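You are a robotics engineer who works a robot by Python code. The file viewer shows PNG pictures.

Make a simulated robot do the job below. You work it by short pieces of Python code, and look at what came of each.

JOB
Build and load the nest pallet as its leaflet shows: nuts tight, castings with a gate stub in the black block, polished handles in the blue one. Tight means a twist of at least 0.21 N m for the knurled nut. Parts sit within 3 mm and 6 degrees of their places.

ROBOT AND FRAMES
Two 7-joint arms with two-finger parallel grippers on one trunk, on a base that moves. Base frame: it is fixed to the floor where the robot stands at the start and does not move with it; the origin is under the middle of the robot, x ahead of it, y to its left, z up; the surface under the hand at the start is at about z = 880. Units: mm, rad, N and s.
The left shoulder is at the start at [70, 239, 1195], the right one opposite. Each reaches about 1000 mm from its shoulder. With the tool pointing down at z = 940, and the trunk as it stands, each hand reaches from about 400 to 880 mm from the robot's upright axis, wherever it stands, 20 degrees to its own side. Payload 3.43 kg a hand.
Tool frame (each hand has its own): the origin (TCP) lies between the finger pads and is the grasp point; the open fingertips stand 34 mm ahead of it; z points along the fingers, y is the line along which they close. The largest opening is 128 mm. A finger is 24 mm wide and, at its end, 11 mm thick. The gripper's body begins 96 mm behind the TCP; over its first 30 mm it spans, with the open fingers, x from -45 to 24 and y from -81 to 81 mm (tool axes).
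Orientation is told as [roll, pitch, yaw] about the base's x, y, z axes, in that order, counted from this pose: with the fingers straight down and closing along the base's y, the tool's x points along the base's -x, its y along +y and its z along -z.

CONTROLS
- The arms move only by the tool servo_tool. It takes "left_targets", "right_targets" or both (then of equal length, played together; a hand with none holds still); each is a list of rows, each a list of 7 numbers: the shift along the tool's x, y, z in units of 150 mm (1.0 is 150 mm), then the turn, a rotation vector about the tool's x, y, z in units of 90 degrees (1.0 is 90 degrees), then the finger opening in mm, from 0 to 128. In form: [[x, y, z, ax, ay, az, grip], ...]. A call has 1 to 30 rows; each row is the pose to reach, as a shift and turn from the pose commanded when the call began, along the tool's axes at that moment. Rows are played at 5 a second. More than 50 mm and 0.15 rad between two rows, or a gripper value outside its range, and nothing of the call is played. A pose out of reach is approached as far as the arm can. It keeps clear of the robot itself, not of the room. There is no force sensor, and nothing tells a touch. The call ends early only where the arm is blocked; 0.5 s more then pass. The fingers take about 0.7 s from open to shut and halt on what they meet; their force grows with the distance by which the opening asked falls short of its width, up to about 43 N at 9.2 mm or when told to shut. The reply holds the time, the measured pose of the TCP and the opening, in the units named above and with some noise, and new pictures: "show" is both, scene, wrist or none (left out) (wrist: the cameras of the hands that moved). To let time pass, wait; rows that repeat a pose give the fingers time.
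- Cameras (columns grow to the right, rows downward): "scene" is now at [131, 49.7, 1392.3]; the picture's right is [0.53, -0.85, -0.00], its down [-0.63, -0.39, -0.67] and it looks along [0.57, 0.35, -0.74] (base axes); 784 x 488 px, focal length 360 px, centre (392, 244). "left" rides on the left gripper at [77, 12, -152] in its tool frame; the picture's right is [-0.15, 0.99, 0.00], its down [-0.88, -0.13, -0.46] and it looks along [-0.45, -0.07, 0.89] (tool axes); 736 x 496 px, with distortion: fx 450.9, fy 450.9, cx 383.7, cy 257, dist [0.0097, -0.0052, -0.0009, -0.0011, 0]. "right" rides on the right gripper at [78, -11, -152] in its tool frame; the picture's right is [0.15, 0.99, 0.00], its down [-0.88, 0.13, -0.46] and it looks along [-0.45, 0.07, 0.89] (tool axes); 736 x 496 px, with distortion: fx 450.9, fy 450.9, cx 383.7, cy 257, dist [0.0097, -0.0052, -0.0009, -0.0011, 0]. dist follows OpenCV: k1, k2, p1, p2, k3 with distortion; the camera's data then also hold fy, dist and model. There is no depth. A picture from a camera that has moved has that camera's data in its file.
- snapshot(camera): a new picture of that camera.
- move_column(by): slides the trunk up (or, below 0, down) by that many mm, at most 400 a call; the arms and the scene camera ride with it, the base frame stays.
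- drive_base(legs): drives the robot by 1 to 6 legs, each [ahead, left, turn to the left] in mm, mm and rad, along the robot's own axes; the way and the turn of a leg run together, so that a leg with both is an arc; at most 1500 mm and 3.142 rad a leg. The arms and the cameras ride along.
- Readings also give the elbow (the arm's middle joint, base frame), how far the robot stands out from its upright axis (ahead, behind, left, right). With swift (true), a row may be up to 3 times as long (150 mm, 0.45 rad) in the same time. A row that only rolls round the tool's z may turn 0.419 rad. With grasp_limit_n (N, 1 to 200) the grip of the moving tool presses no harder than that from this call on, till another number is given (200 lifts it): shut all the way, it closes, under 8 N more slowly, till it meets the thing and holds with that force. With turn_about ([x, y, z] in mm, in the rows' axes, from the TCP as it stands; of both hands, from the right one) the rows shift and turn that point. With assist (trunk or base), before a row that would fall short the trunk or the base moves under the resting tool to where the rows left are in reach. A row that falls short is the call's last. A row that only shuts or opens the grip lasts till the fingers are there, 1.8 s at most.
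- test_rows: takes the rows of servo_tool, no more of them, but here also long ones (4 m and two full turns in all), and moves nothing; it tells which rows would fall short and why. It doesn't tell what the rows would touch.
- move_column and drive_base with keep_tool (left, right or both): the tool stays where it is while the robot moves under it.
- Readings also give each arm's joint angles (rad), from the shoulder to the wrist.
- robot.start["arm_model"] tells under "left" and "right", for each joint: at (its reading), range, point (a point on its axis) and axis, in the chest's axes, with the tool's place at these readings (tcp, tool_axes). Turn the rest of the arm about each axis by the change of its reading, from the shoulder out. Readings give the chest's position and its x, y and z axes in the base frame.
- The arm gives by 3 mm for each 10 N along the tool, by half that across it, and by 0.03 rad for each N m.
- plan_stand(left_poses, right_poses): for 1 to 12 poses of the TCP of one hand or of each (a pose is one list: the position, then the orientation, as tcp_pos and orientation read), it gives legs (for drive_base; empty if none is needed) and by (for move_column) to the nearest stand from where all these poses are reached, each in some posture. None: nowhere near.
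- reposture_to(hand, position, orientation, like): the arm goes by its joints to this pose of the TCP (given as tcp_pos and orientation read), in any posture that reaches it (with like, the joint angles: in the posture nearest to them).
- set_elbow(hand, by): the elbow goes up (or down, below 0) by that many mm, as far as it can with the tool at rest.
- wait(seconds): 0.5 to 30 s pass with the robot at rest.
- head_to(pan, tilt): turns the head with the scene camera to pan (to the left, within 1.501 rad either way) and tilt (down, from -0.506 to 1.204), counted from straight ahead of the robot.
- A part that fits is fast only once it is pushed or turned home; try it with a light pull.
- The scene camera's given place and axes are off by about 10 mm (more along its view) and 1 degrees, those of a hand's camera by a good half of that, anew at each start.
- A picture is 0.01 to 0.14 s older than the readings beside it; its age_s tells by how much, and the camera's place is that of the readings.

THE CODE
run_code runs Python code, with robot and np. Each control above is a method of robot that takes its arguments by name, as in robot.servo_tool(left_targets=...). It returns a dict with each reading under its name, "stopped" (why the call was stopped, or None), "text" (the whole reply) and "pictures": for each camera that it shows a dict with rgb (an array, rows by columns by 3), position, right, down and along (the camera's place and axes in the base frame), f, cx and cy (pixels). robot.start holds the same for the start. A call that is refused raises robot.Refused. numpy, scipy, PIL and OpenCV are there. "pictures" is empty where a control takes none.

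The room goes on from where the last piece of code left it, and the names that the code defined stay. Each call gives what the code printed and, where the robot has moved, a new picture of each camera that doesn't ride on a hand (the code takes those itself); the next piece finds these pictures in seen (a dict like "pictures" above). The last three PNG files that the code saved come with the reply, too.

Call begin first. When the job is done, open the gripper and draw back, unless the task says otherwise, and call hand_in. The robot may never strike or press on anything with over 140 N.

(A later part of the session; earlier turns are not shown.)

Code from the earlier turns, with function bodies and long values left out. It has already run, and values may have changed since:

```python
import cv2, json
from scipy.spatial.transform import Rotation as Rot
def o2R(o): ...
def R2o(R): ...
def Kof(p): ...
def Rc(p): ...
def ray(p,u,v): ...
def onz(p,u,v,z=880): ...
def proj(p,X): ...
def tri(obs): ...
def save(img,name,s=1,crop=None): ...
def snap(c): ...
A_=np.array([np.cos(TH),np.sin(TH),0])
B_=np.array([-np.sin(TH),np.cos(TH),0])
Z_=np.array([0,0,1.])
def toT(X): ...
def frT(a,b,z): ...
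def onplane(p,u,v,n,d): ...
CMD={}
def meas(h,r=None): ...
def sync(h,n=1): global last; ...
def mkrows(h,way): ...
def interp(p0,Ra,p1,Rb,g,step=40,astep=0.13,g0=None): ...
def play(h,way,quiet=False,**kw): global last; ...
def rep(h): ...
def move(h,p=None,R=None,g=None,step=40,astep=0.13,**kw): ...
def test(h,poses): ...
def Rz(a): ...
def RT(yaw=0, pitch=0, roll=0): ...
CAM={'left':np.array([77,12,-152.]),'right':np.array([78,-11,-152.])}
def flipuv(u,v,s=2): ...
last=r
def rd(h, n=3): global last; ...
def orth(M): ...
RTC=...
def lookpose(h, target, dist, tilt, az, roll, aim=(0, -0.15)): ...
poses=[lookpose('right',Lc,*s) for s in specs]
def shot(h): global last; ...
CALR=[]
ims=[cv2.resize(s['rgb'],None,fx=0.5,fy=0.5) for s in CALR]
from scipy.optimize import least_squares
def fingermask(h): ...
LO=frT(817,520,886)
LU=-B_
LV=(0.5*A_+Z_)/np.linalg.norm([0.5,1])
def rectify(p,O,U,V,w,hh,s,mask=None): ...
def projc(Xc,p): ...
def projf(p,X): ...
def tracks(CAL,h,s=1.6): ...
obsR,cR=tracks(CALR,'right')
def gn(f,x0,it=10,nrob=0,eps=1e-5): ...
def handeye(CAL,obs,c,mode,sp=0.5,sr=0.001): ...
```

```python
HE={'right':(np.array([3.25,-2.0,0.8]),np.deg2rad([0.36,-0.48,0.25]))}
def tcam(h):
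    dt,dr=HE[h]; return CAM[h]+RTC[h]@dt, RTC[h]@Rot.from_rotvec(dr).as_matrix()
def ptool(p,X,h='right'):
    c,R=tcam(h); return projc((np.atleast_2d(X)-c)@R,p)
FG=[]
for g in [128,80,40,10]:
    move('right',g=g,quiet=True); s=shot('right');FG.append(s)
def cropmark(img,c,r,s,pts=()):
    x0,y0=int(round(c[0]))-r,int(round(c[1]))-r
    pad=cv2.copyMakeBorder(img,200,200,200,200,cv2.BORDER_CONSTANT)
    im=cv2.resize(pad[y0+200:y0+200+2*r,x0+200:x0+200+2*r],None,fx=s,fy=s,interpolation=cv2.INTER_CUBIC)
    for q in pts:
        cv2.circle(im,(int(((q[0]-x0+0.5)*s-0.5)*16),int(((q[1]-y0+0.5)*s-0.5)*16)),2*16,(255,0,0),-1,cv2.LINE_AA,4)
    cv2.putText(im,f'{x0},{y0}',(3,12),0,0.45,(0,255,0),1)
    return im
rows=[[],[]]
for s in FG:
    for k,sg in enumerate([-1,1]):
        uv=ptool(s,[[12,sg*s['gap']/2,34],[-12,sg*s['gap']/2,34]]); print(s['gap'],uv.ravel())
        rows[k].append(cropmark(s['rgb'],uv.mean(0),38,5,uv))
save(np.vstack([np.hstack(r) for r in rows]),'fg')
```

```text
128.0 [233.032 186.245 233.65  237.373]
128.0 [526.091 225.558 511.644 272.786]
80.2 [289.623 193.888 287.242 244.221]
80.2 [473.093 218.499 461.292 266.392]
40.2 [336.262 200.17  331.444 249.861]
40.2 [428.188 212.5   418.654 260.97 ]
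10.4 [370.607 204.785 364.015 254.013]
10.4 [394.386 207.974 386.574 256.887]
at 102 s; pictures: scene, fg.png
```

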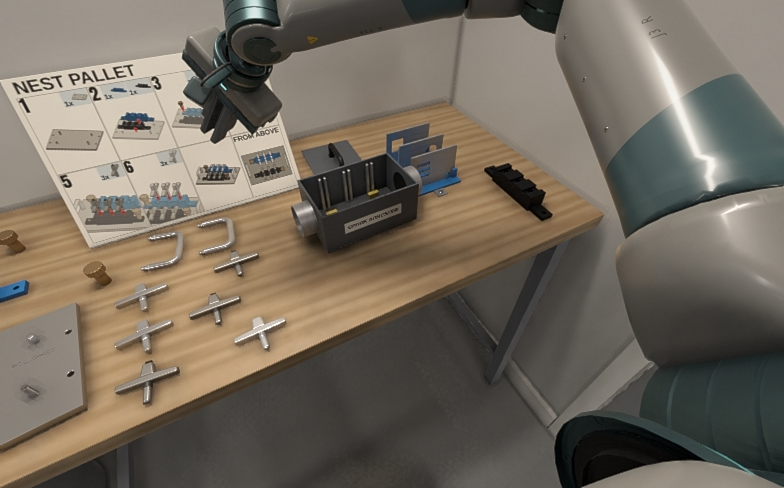

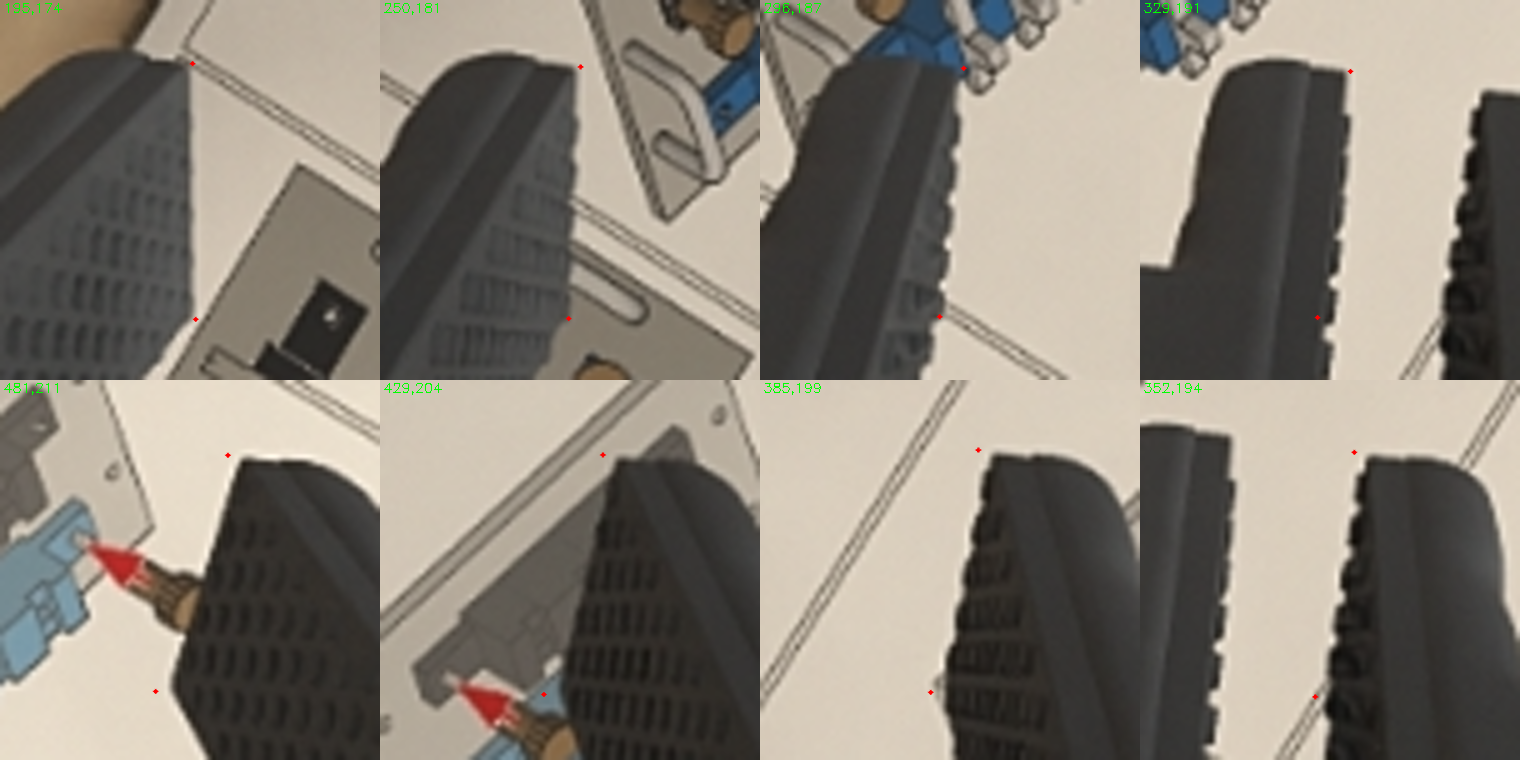

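```python
HE={'right':(np.array([2.9,-2.1,0.8]),np.deg2rad([0.36,-0.48,0.25])),'left':(np.zeros(3),np.zeros(3))}
CAM={'right':np.array([77.6,-11.4,-152.2]),'left':np.array([77.4,11.6,-152.2])}
def fix(p):
    h=p['hand']; q=dict(p)
    Rt1=Rc(p)@RTC[h].T; Rt=Rot.from_matrix([Rt1,p['R']]).mean().as_matrix()
    c0=0.5*(np.array(p['position'])+p['tcp']+p['R']@CAM[h])
    q['tR']=Rt; q['tp']=c0-Rt@CAM[h]
    c,R=tcam(h); Rw=Rt@R
    q['position']=q['tp']+Rt@c; q['right'],q['down'],q['along']=Rw[:,0],Rw[:,1],Rw[:,2]
    q['raw']=p
    return q
print(np.mean([s['R'].T@(s['position']-s['tcp']) for s in CALR],0))
x=handeye([fix(p) for p in CALR],obsR,cR,'cam')
def look(h): return fix(shot(h))
move('right',frT(620,150,1170),RT(-90),g=128)
move('right',frT(600,-100,1170),RT(-180))
r=robot.drive_base(legs=[[0,50,0]],keep_tool='right'); last=r; sync('right');sync('left')
for b in [-220,-290]:
    move('right',frT(600,b,1100),RT(-180)); print(toT(last['right_elbow']),toT([*last['robot x, y, heading'][:2],0])[1]-last['stands out'][3])
B1=look('right');save(B1,'r',2)
```

```text
[  77.301  -11.521 -152.19 ]
cam rms 0.08878093636132567 dt [ 0.578 -0.117  0.304] dr(deg) [ 0.    -0.003 -0.002] sd [0.201 0.403 2.37 ] [0.024 0.026 0.059] 
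 pose res [0.712 0.154 0.3  ] [0.487 0.598 0.55 ] [-8.014  1.554 -6.108]
right pos [ 531.8  351.4 1168.8] T [ 619.393  150.485 1168.8  ] err [-0.735  0.25  -1.2  ] aerr [ 0.001 -0.005 -0.003] gap 127.7 q [2.129, 0.445, -1.873, 1.548, -1.079, 1.543, -0.543]
right pos [ 597.9  108.2 1171. ] T [ 599.204 -100.728 1171.   ] err [-0.502 -0.955  1.   ] aerr [ 0.001 -0.003  0.   ] gap 127.7 q [2.334, 0.85, -2.166, 1.609, -1.1, 1.573, 0.62]
right pos [ 640.1   -3.  1100.2] T [ 601.242 -219.649 1100.2  ] err [1.049 0.751 0.2  ] aerr [-0.001  0.001  0.001] gap 127.7 q [2.215, 1.072, -2.162, 1.429, -1.283, 1.602, 0.281]
[ 269.769 -282.162 1317.8  ] -361.15960722641904
right pos [ 662.9  -68.3 1099.4] T [ 600.574 -288.812 1099.4  ] err [ 0.138  1.313 -0.6  ] aerr [-0.     0.003  0.001] gap 127.7 q [2.187, 1.1, -2.149, 1.253, -1.312, 1.639, 0.091]
[ 260.131 -287.089 1306.6  ] -374.15960722641904
at 114 s; pictures: scene, r.png
```

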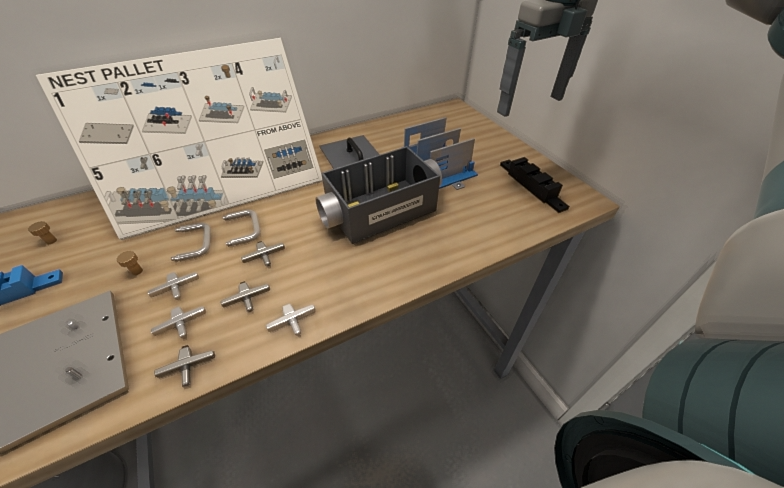

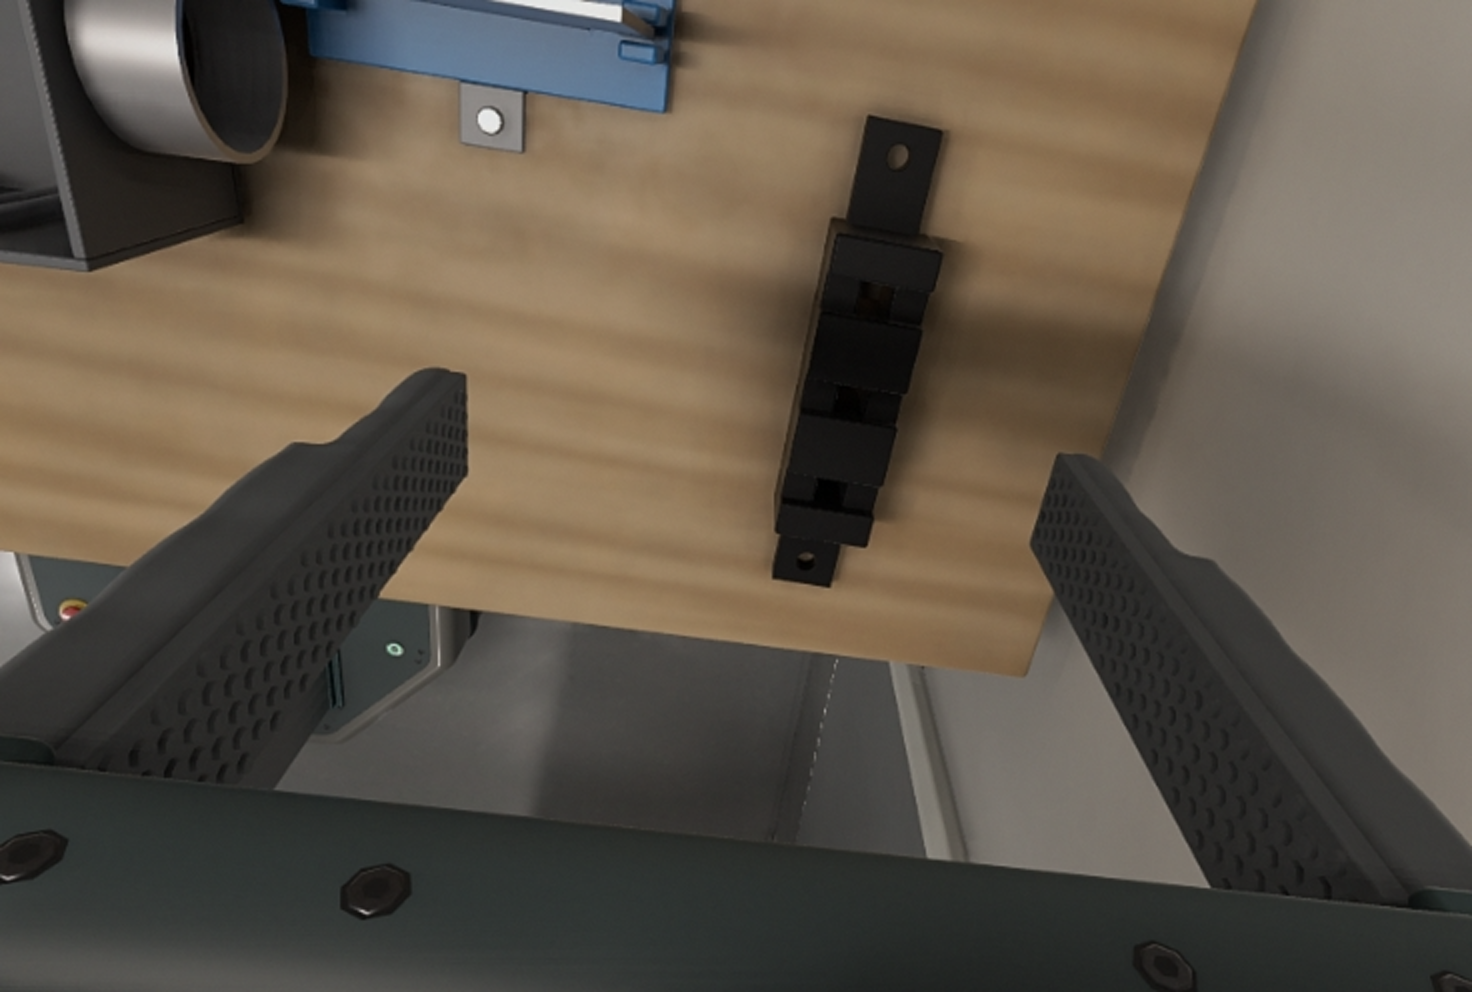

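```python
def wallgap(): return toT([*last['robot x, y, heading'][:2],0])[1]-last['stands out'][3]+465
def gam(p,g=0.5):
    im=p['rgb'] if isinstance(p,dict) else p
    return (255*(im/255.)**g).astype(np.uint8)
move('right',frT(575,-330,1030)); print(wallgap())
B2=look('right');save(gam(B2),'r1',2)
move('right',frT(505,-330,1060)); print(wallgap())
B3=look('right');save(gam(B3),'r2',2)
```

```text
right pos [ 655.8 -114.8 1028.2] T [ 578.142 -330.157 1028.2  ] err [ 3.01   0.916 -1.8  ] aerr [0.001 0.001 0.001] gap 127.7 q [2.1, 1.201, -2.159, 1.286, -1.37, 1.539, 0.035]
49.84039277358096
right pos [ 587.7 -138.3 1058.7] T [ 506.108 -329.2   1058.7  ] err [ 0.772  1.128 -1.3  ] aerr [-0.001  0.001  0.001] gap 127.7 q [2.244, 1.381, -2.112, 1.513, -1.461, 1.7, 0.113]
49.80651898155645
at 117 s; pictures: scene, r1.png, r2.png
```

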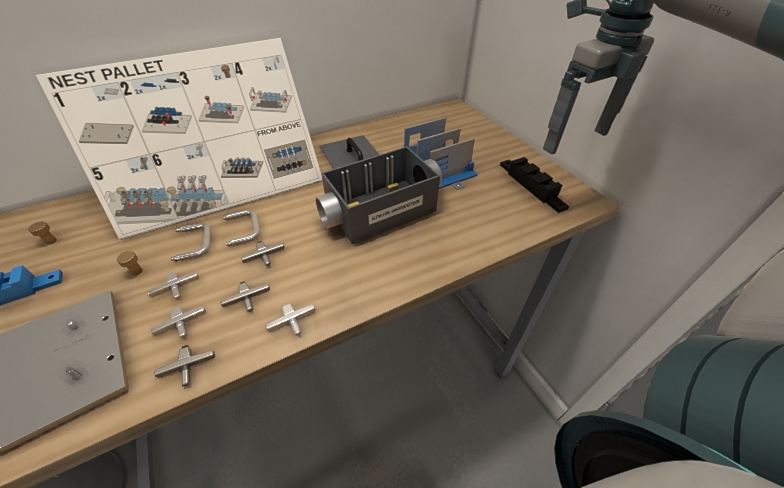

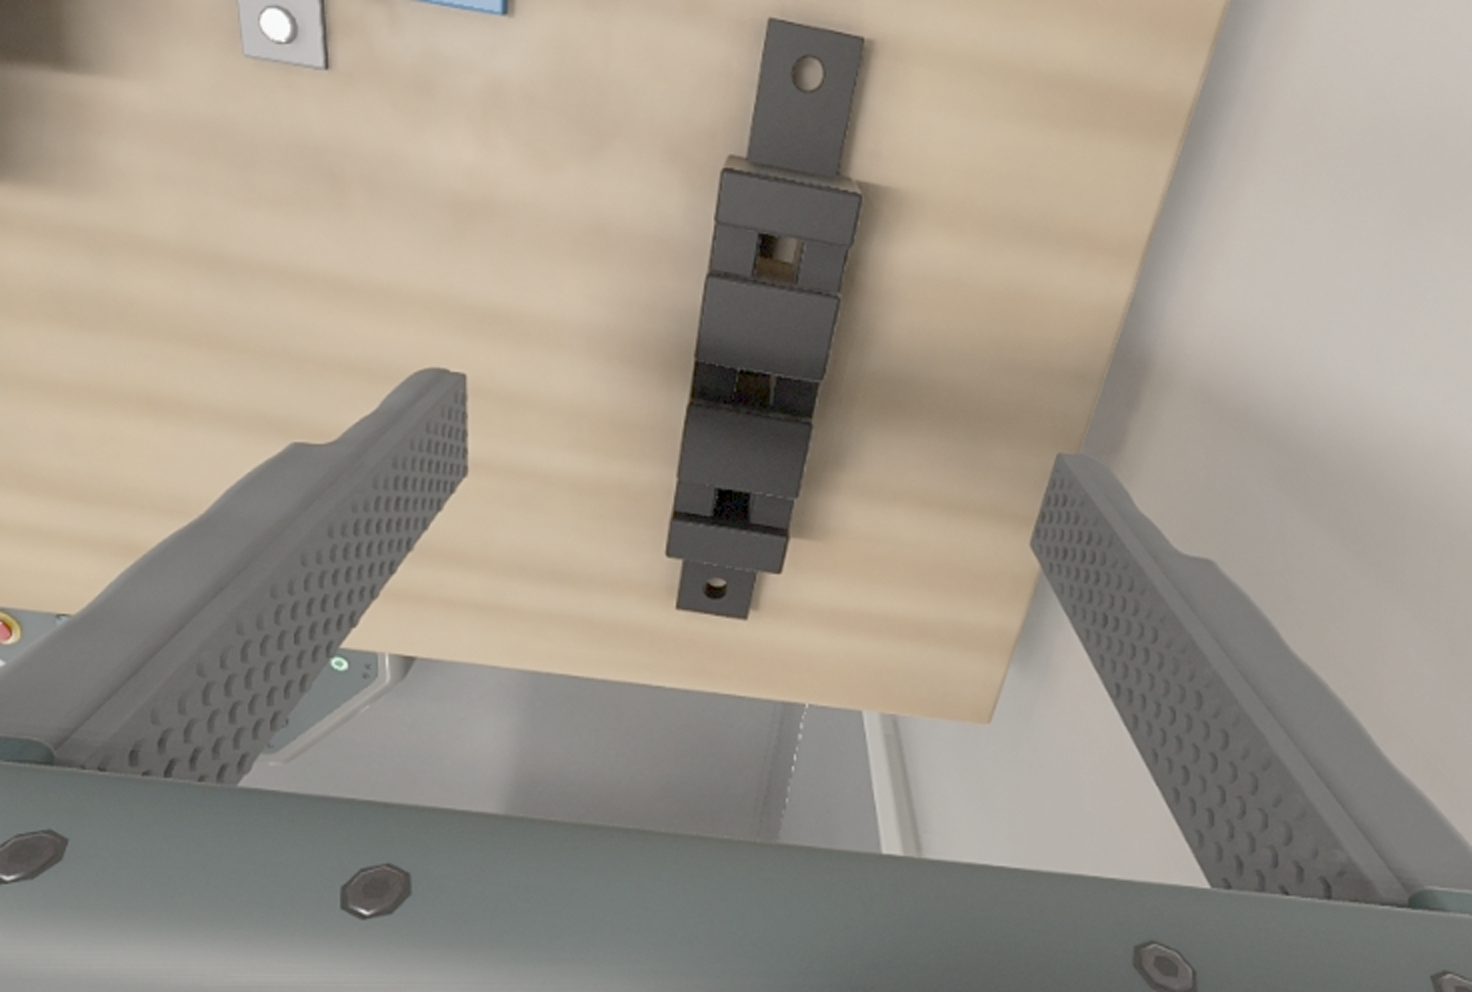

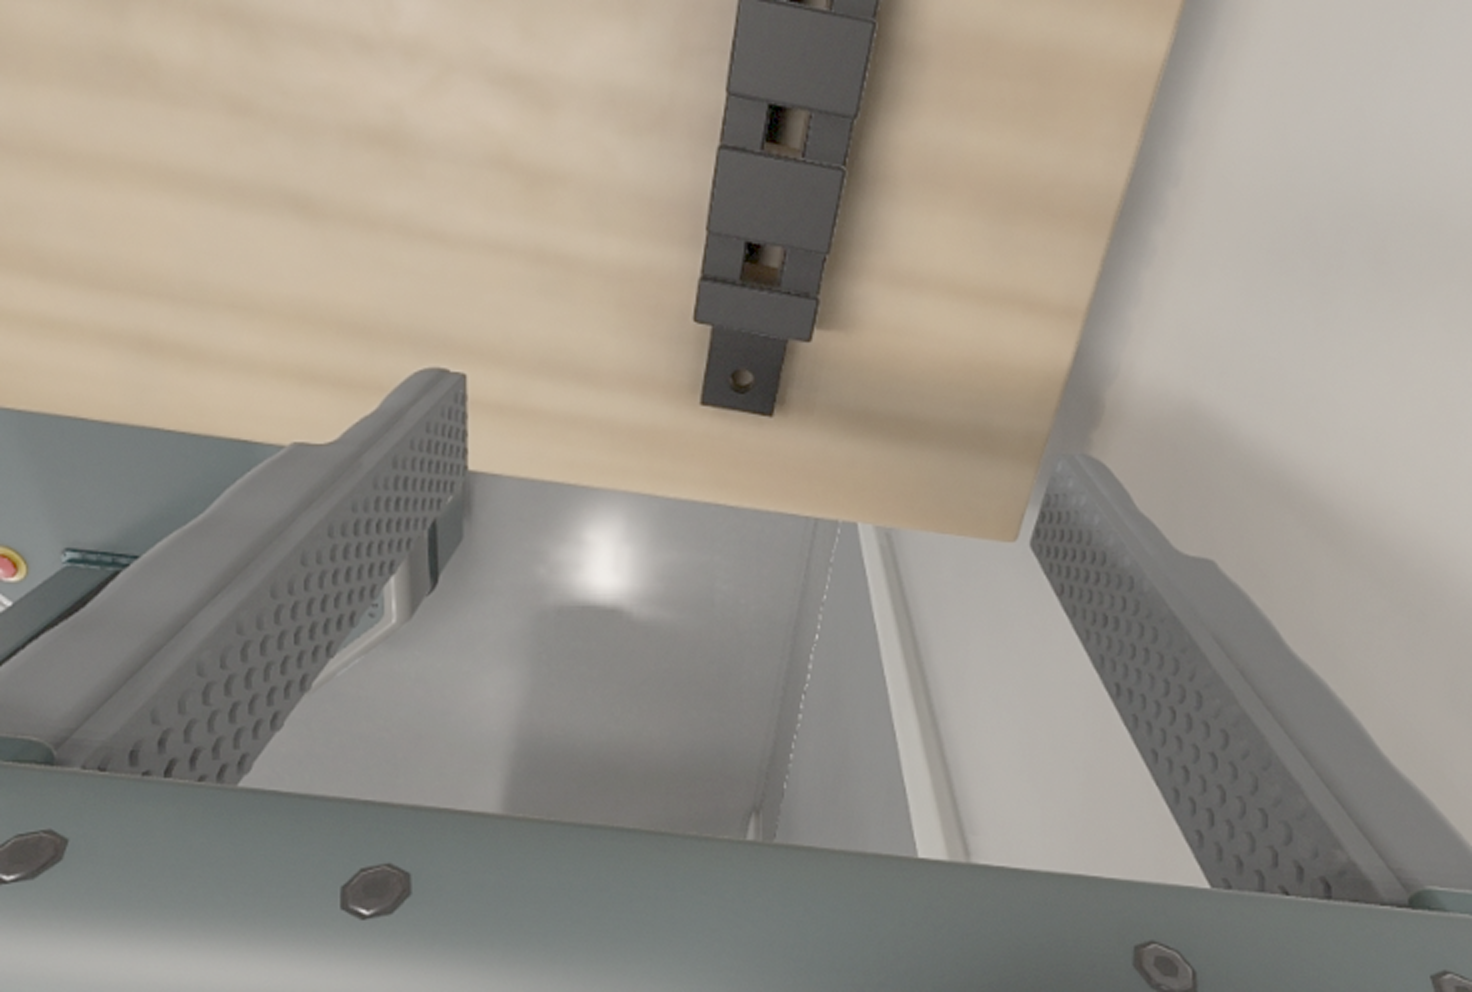

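```python
def h2(u,v): return (u-0.5)/2,(v-0.5)/2
def tri2(*obs):
    X,e=tri([(p,*h2(*uv)) for p,uv in obs]); return X,np.abs(np.array(e)).max()
pts={'lugFL':[(B1,(868,116)),(B2,(769,18))],'lugFR':[(B1,(942,130)),(B2,(864,38))],
'lugNL':[(B1,(773,578)),(B2,(677,608)),(B3,(701,404))],'lugNR':[(B1,(831,587)),(B2,(748,619)),(B3,(773,416))],
'holeF':[(B1,(898,156)),(B2,(808,73))],'holeN':[(B1,(805,561)),(B2,(715,588)),(B3,(741,380))],
'topFL':[(B1,(836,235)),(B2,(723,169))],'topFR':[(B1,(941,252)),(B2,(861,195))],
'topNL':[(B1,(777,531)),(B2,(667,555)),(B3,(694,321))],'topNR':[(B1,(867,546)),(B2,(781,573)),(B3,(812,341))],
'tablecorner':[(B1,(1027,676)),(B2,(990,723)),(B3,(1017,541))]}
for k,o in pts.items():
    X,e=tri2(*o); print(k,toT(X),e)
def topview(p,a0,a1,b0,b1,z,s,g=1.0,grid=10):
    # picture: up = +a, right = -b
    q=dict(p); q['rgb']=gam(p,g) if g!=1 else p['rgb']
    im=rectify(q,frT(a1,b1,z),-B_,-A_,b1-b0,a1-a0,s).copy()
    if grid:
        for a in np.arange(np.ceil(a0/grid)*grid,a1+1,grid):
            y=int(round((a1-a)*s)); cv2.line(im,(0,y),(8,y),(255,0,0),1); cv2.putText(im,str(int(a)),(9,y+4),0,0.35,(255,0,0),1)
        for b in np.arange(np.ceil(b0/grid)*grid,b1+1,grid):
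            x=int(round((b1-b)*s)); cv2.line(im,(x,0),(x,8),(255,0,0),1); cv2.putText(im,str(int(b)),(x-12,19),0,0.35,(255,0,0),1)
    return im
save(np.hstack([topview(p,465,685,-365,-305,z,4.5,0.5) for z in [888,916] for p in [B1,B2,B3]]),'tv')
```

```text
lugFL [ 666.577 -318.843  883.989] 0.1
lugFR [ 665.591 -346.594  885.616] 0.5
lugNL [ 466.557 -311.266  887.265] 1.2
lugNR [ 465.869 -338.739  887.83 ] 1.2
holeF [ 654.567 -332.111  886.762] 0.6
holeN [ 478.254 -324.682  888.289] 0.8
topFL [ 628.079 -311.624  915.47 ] 0.1
topFR [ 626.824 -350.528  913.168] 0.5
topNL [ 505.343 -307.024  914.909] 1.7
topNR [ 504.055 -345.996  915.217] 0.8
tablecorner [ 420.684 -448.388  875.893] 0.8
at 117 s; pictures: tv.png
```

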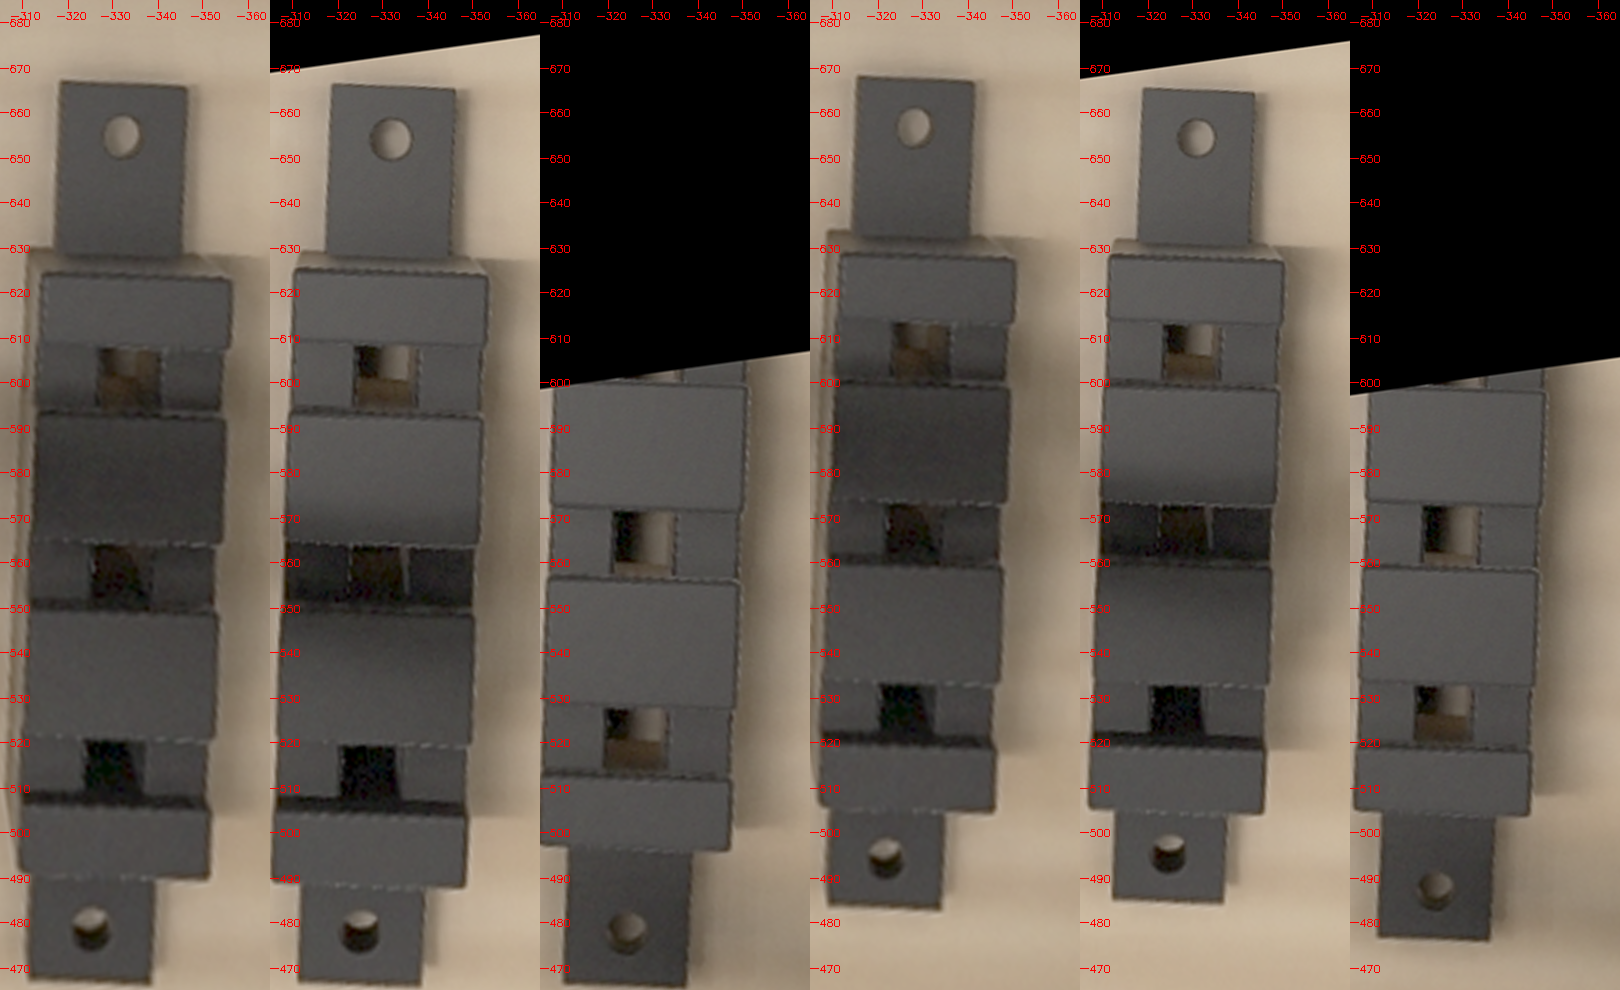

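```python
save(np.vstack([np.hstack([topview(p,640,670,-347,-317,887,16,0.5,5) for p in [B1,B2,B2]]),np.hstack([topview(p,463,493,-340,-310,887,16,0.5,5) for p in [B1,B2,B3]])]),'tv')
```

```text
at 117 s; pictures: tv.png
```

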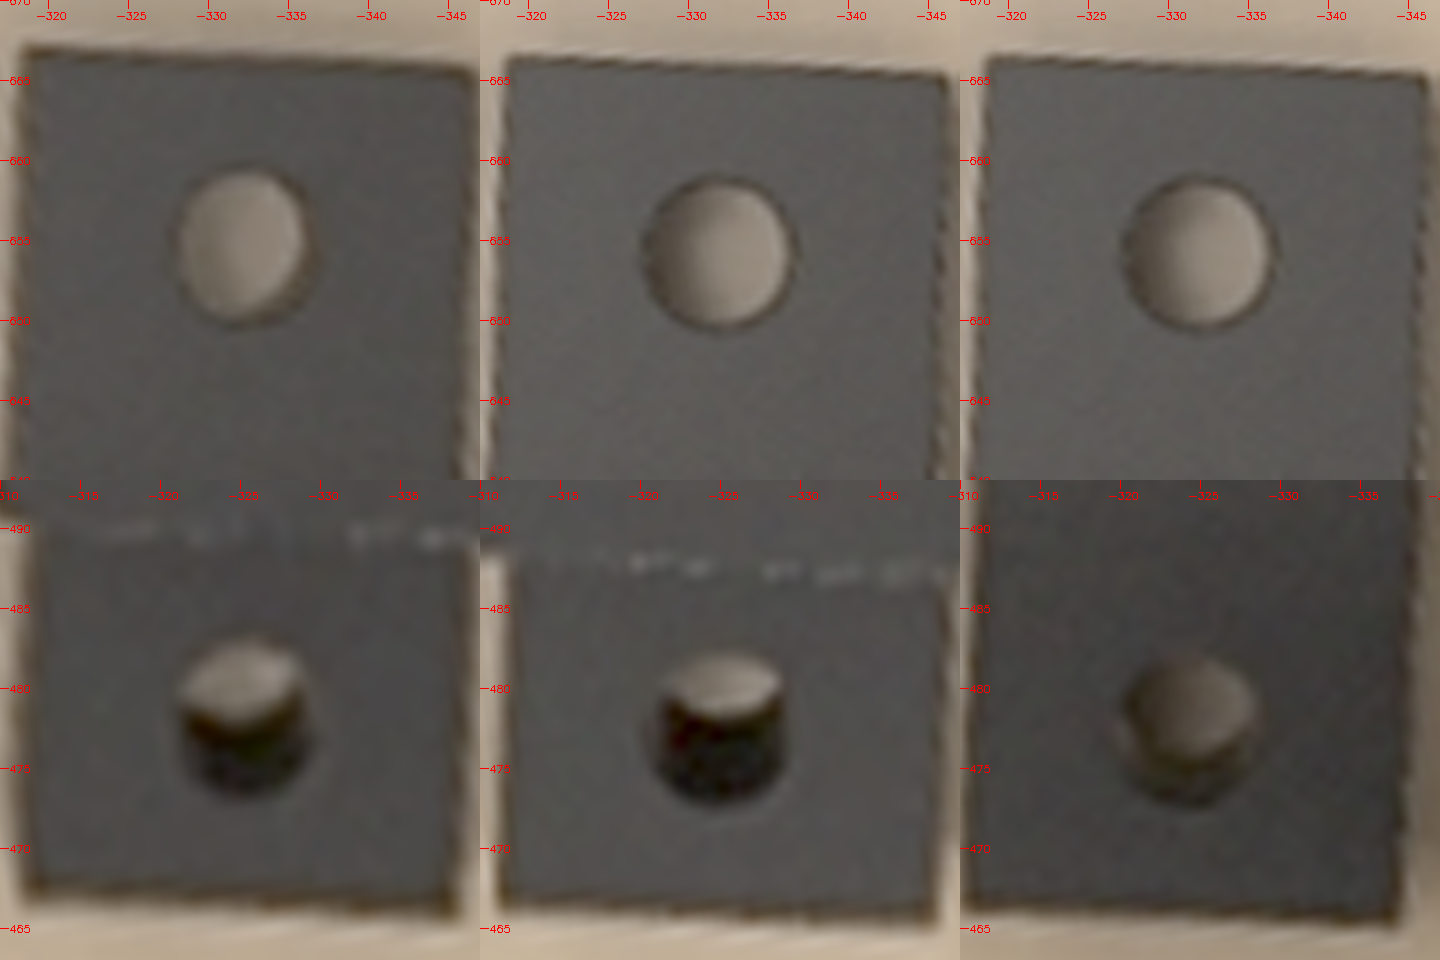

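```python
def goto(h,p,R,n=3,tol=0.4,atol=0.003,step=30,verbose=True,**kw):
    p=np.array(p,float)
    r=move(h,p+OFF[h][0],OFF[h][1]@R,step=step,quiet=True,**kw)
    if r['stopped']: raise RuntimeError('stopped')
    for i in range(n+1):
        s=look(h); e=p-s['tp']; ea=Rot.from_matrix(R@s['tR'].T)
        if (np.linalg.norm(e)<tol and ea.magnitude()<atol) or i==n: break
        if np.linalg.norm(e)>8: print('large error',e); break
        move(h,CMD[h][0]+e*0.9,Rot.from_rotvec(ea.as_rotvec()*0.9).as_matrix()@CMD[h][1],quiet=True)
    OFF[h]=[CMD[h][0]-s['tp'],CMD[h][1]@s['tR'].T]
    if verbose: print(h,'at',toT(s['tp']),'err',toT(-e),'aerr',-ea.as_rotvec()*1000,'it',i,'off',OFF[h][0],'gap',s['gap'])
    return s
OFF={h:[np.zeros(3),np.eye(3)] for h in ['left','right']}
bc=frT(566.2,-328.4,0); Rb=RT(-180-2.4)
gp=bc+Rb[:,0]*10
move('right',g=75,quiet=True)
s=goto('right',gp+Z_*975,Rb); print(wallgap())
B4=s;save(gam(s),'r',2)
```

```text
right at [ 576.173 -328.386  974.97 ] err [-0.018  0.433 -0.03 ] aerr [ 3.929 -6.188  0.877] it 3 off [ 0.069 -1.067  0.379] gap 74.7
61.84039277358096
at 123 s; pictures: scene, r.png
```

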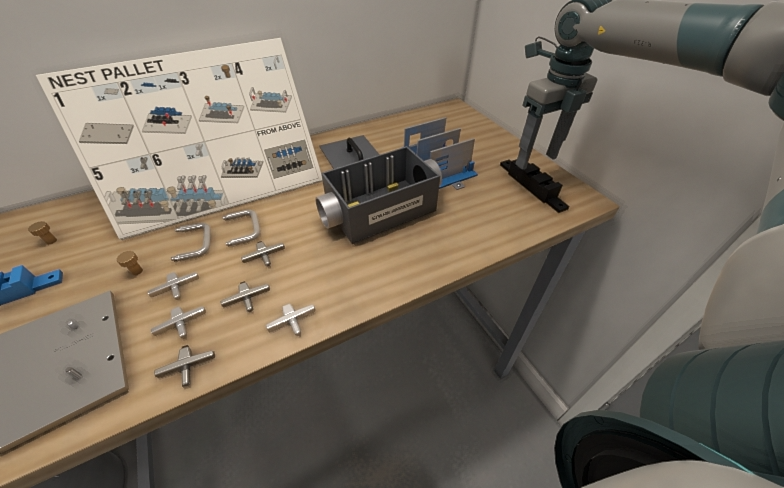

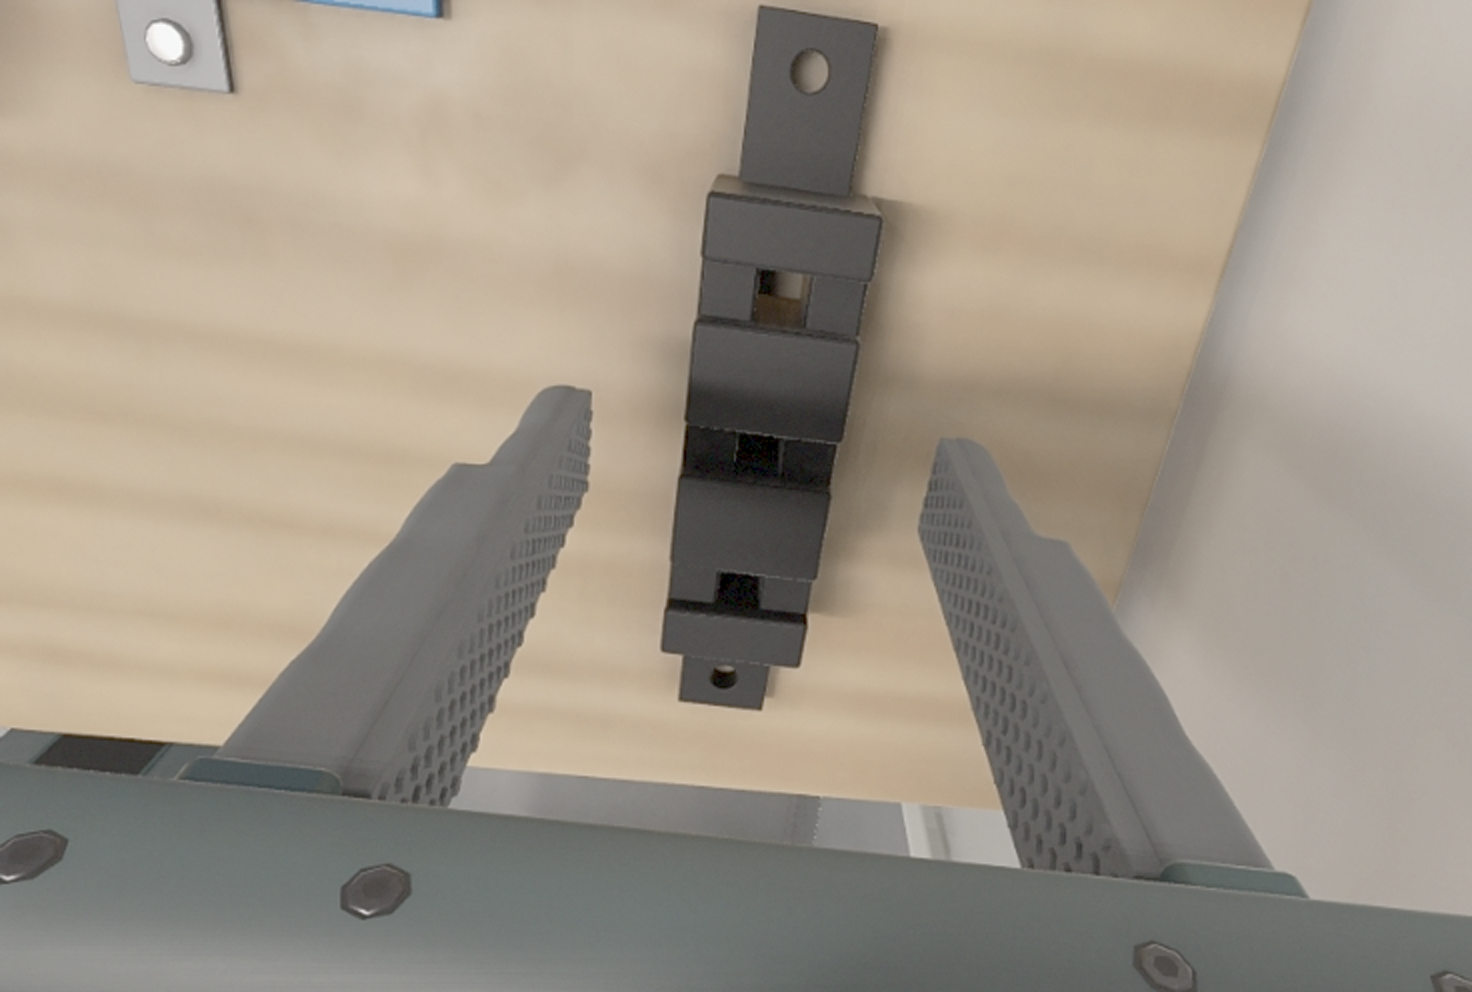

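```python
for k,uv,z in [('holeF',(810,71),887),('holeN',(724,677),887),('topFL',(709,193),915),('topFR',(882,219),915),('topNL',(662,650),915),('topNR',(800,668),915)]:
    print(k,toT(onz(B4,*h2(*uv),z)))
X,e=tri2((B1,(898,156)),(B2,(808,73)),(B4,(810,71)));print(toT(X),e)
X,e=tri2((B1,(805,561)),(B2,(715,588)),(B3,(741,380)),(B4,(724,677)));print(toT(X),e)
s=goto('right',gp+Z_*924,Rb,step=15,n=2)
B5=s
def grip(h,g,lim=None):
    kw={} if lim is None else {'grasp_limit_n':lim}
    r=play(h,[(CMD[h][0],CMD[h][1],g)]*2,quiet=True,**kw); print('gap',r[h+'_finger_gap']); return r
grip('right',48);grip('right',0,200)
B6=look('right');print(toT(B6['tp']),Rot.from_matrix(B6['tR']@Rb.T).as_rotvec())
save(gam(B6),'r',2)
```

```text
holeF [ 654.884 -331.755  887.   ]
holeN [ 477.01  -324.826  887.   ]
topFL [ 628.664 -311.316  915.   ]
topFR [ 627.006 -350.315  915.   ]
topNL [ 505.374 -306.504  915.   ]
topNR [ 503.187 -345.949  915.   ]
[ 654.727 -331.852  888.771] 0.9
[ 478.417 -324.701  888.7  ] 0.9
right at [ 576.771 -327.837  925.111] err [0.58  0.982 1.111] aerr [-2.333  3.427  2.838] it 2 off [-1.099 -1.103  0.056] gap 74.7
gap 47.8
gap 39.4
[ 576.757 -327.977  925.016] [-0.002  0.004  0.003]
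at 130 s; pictures: scene, r.png
```

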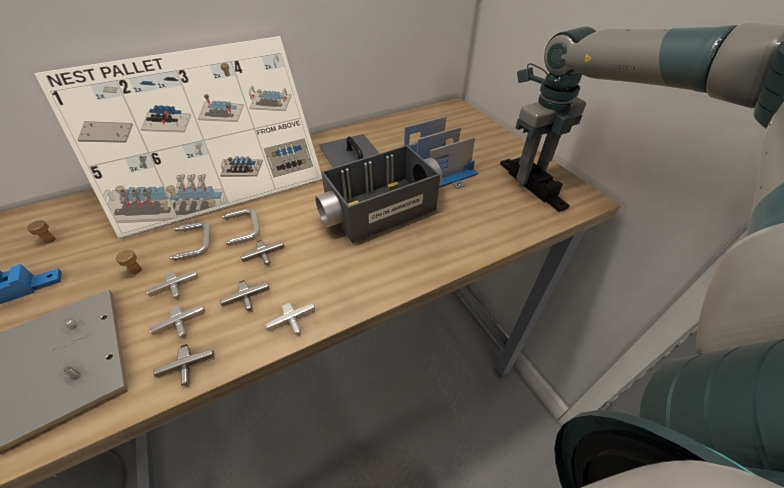

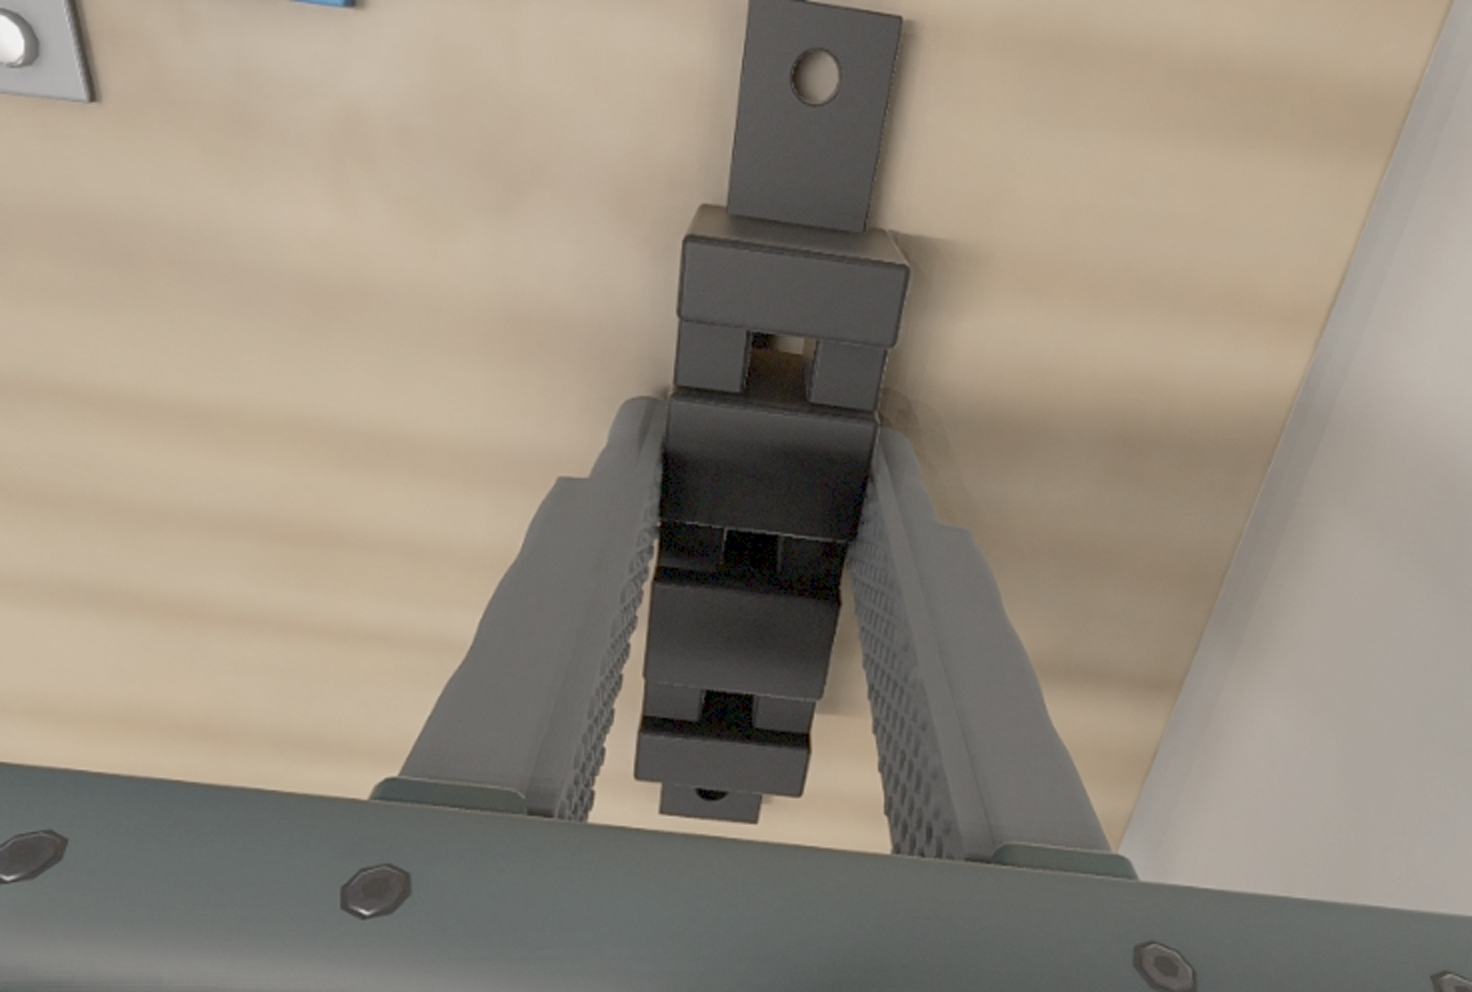

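```python
move('right',gp+Z_*960,step=12,quiet=True)
move('right',gp+Z_*1100,step=30)
B7=look('right')
move('right',frT(540,20,1110),RT(-180))
r=robot.head_to(pan=0.75,tilt=0.6); S2=r['pictures']['scene']
save(S2,'s',2);save(gam(B7),'r',1)
print(toT(CMD['left'][0]),toT(last['left_elbow']),toT([*last['robot x, y, heading'][:2],0]))
```

```text
right pos [ 655.  -110.7 1099.8] T [ 578.779 -326.029 1099.8  ] err [ 1.489  3.501 -0.2  ] aerr [0.001 0.006 0.001] gap 39.4 q [2.128, 1.178, -2.021, 1.241, -1.401, 1.705, 0.075]
right pos [ 501.6  204.9 1113.5] T [ 541.353   22.876 1113.5  ] err [0.299 3.164 3.5  ] aerr [-0.001  0.001 -0.001] gap 39.4 q [2.136, 0.908, -1.918, 1.932, -1.218, 1.557, 0.97]
[ 379.739  775.197 1224.7  ] [  68.086  919.178 1435.2  ] [  0.322 318.84    0.   ]
at 138 s; pictures: scene, s.png, r.png
```

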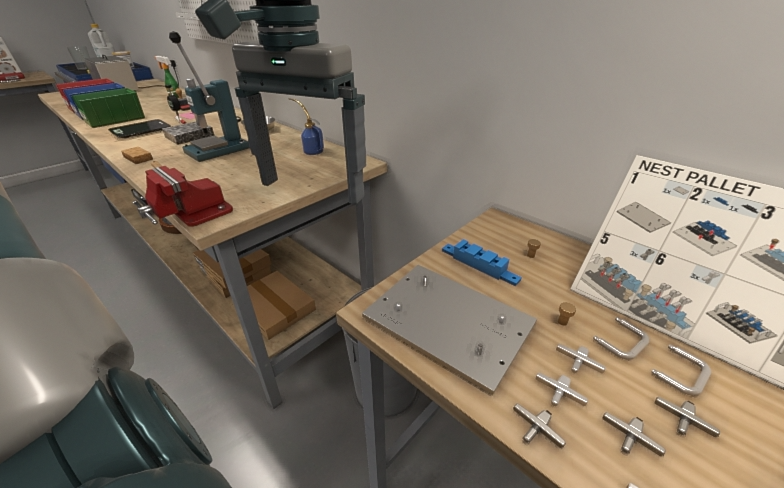

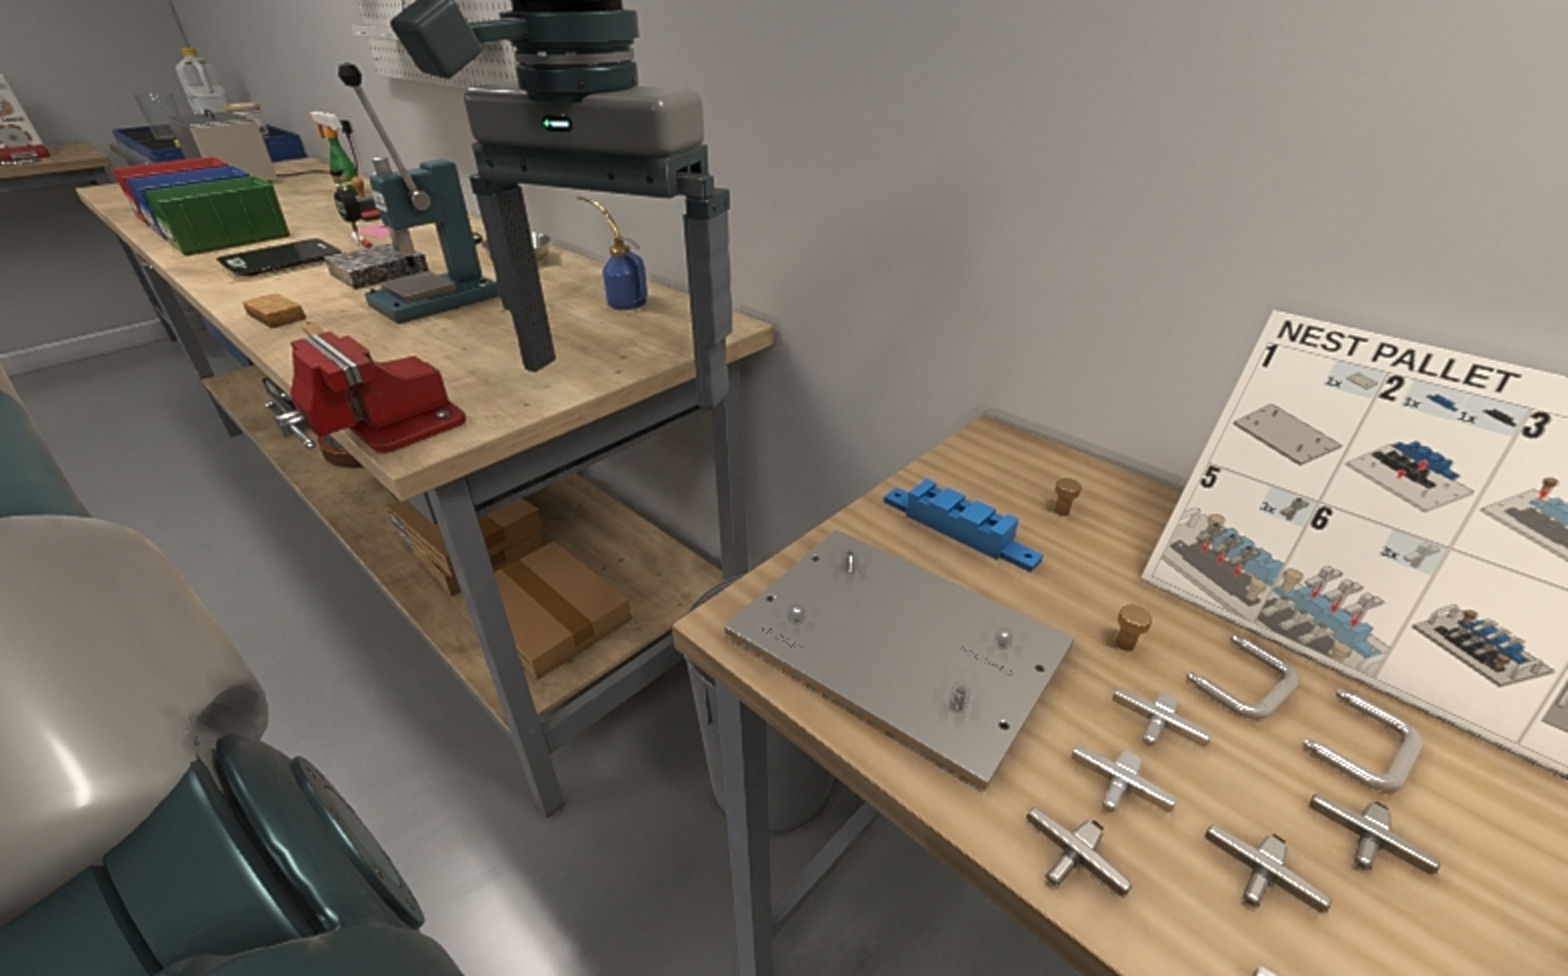

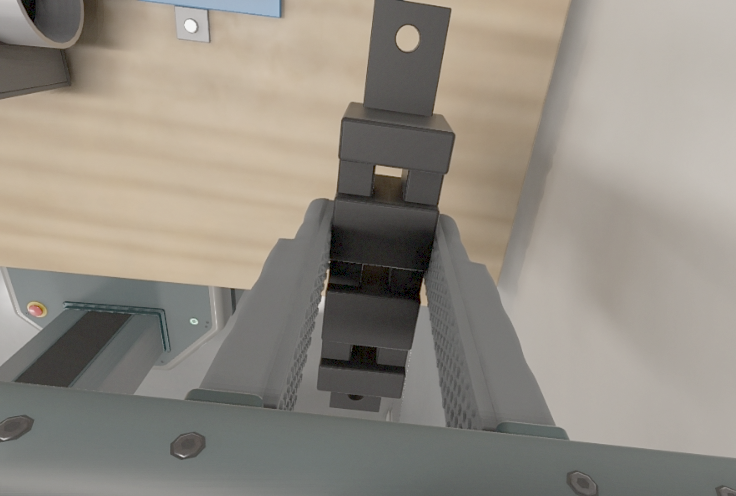

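```python
print(toT(onz(S2,275,407,0)),toT(onz(S2,198,240,910)),toT(onz(S2,338,313,880)))
r=robot.drive_base(legs=[[0,400,0]]); last=r; print(r['text'])
sync('right',2);sync('left',2)
OFF={h:[np.zeros(3),np.eye(3)] for h in ['left','right']}
r=robot.head_to(pan=0.0,tilt=0.85)
print(toT(CMD['left'][0]),toT(CMD['right'][0]),toT([*last['robot x, y, heading'][:2],0]))
```

```text
[ 411.557 1338.262    0.   ] [ 339.414 1270.907  910.   ] [436.114 837.335 880.   ]
time_s: 140.3
left_tcp_pos: [-36.6, 1224.2, 1223.3]
left_orientation: [0.004, -0.006, 0.694]
left_finger_gap: 128.2
left_joint angles: [0.113, 2.136, 0.22, 2.054, 2.218, -1.58, 0.864]
left_elbow: [-379.1, 1254.6, 1436.6]
right_tcp_pos: [365.2, 569.3, 1113.0]
right_orientation: [-0.003, -0.001, -2.801]
right_finger_gap: 39.4
right_joint angles: [2.136, 0.911, -1.916, 1.934, -1.218, 1.555, 0.967]
right_elbow: [246.0, 251.4, 1345.9]
trunk travel left (down, up): [-680.0, 260.0]
robot x, y, heading: [-244.6, 670.2, 0.347]
stands out: [641.0, 299.0, 683.0, 642.0]
chest position: [-240.8, 668.0, 1198.6]
chest axes: [[0.9401, 0.341, -0.0029], [-0.341, 0.9401, 0.0015], [0.0033, -0.0005, 1.0]]
head pan, tilt: [0.749, 0.599]
[ 379.991 1166.761 1222.8  ] [ 535.9    413.942 1112.6  ] [ -3.083 713.528   0.   ]
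at 144 s; pictures: scene
```

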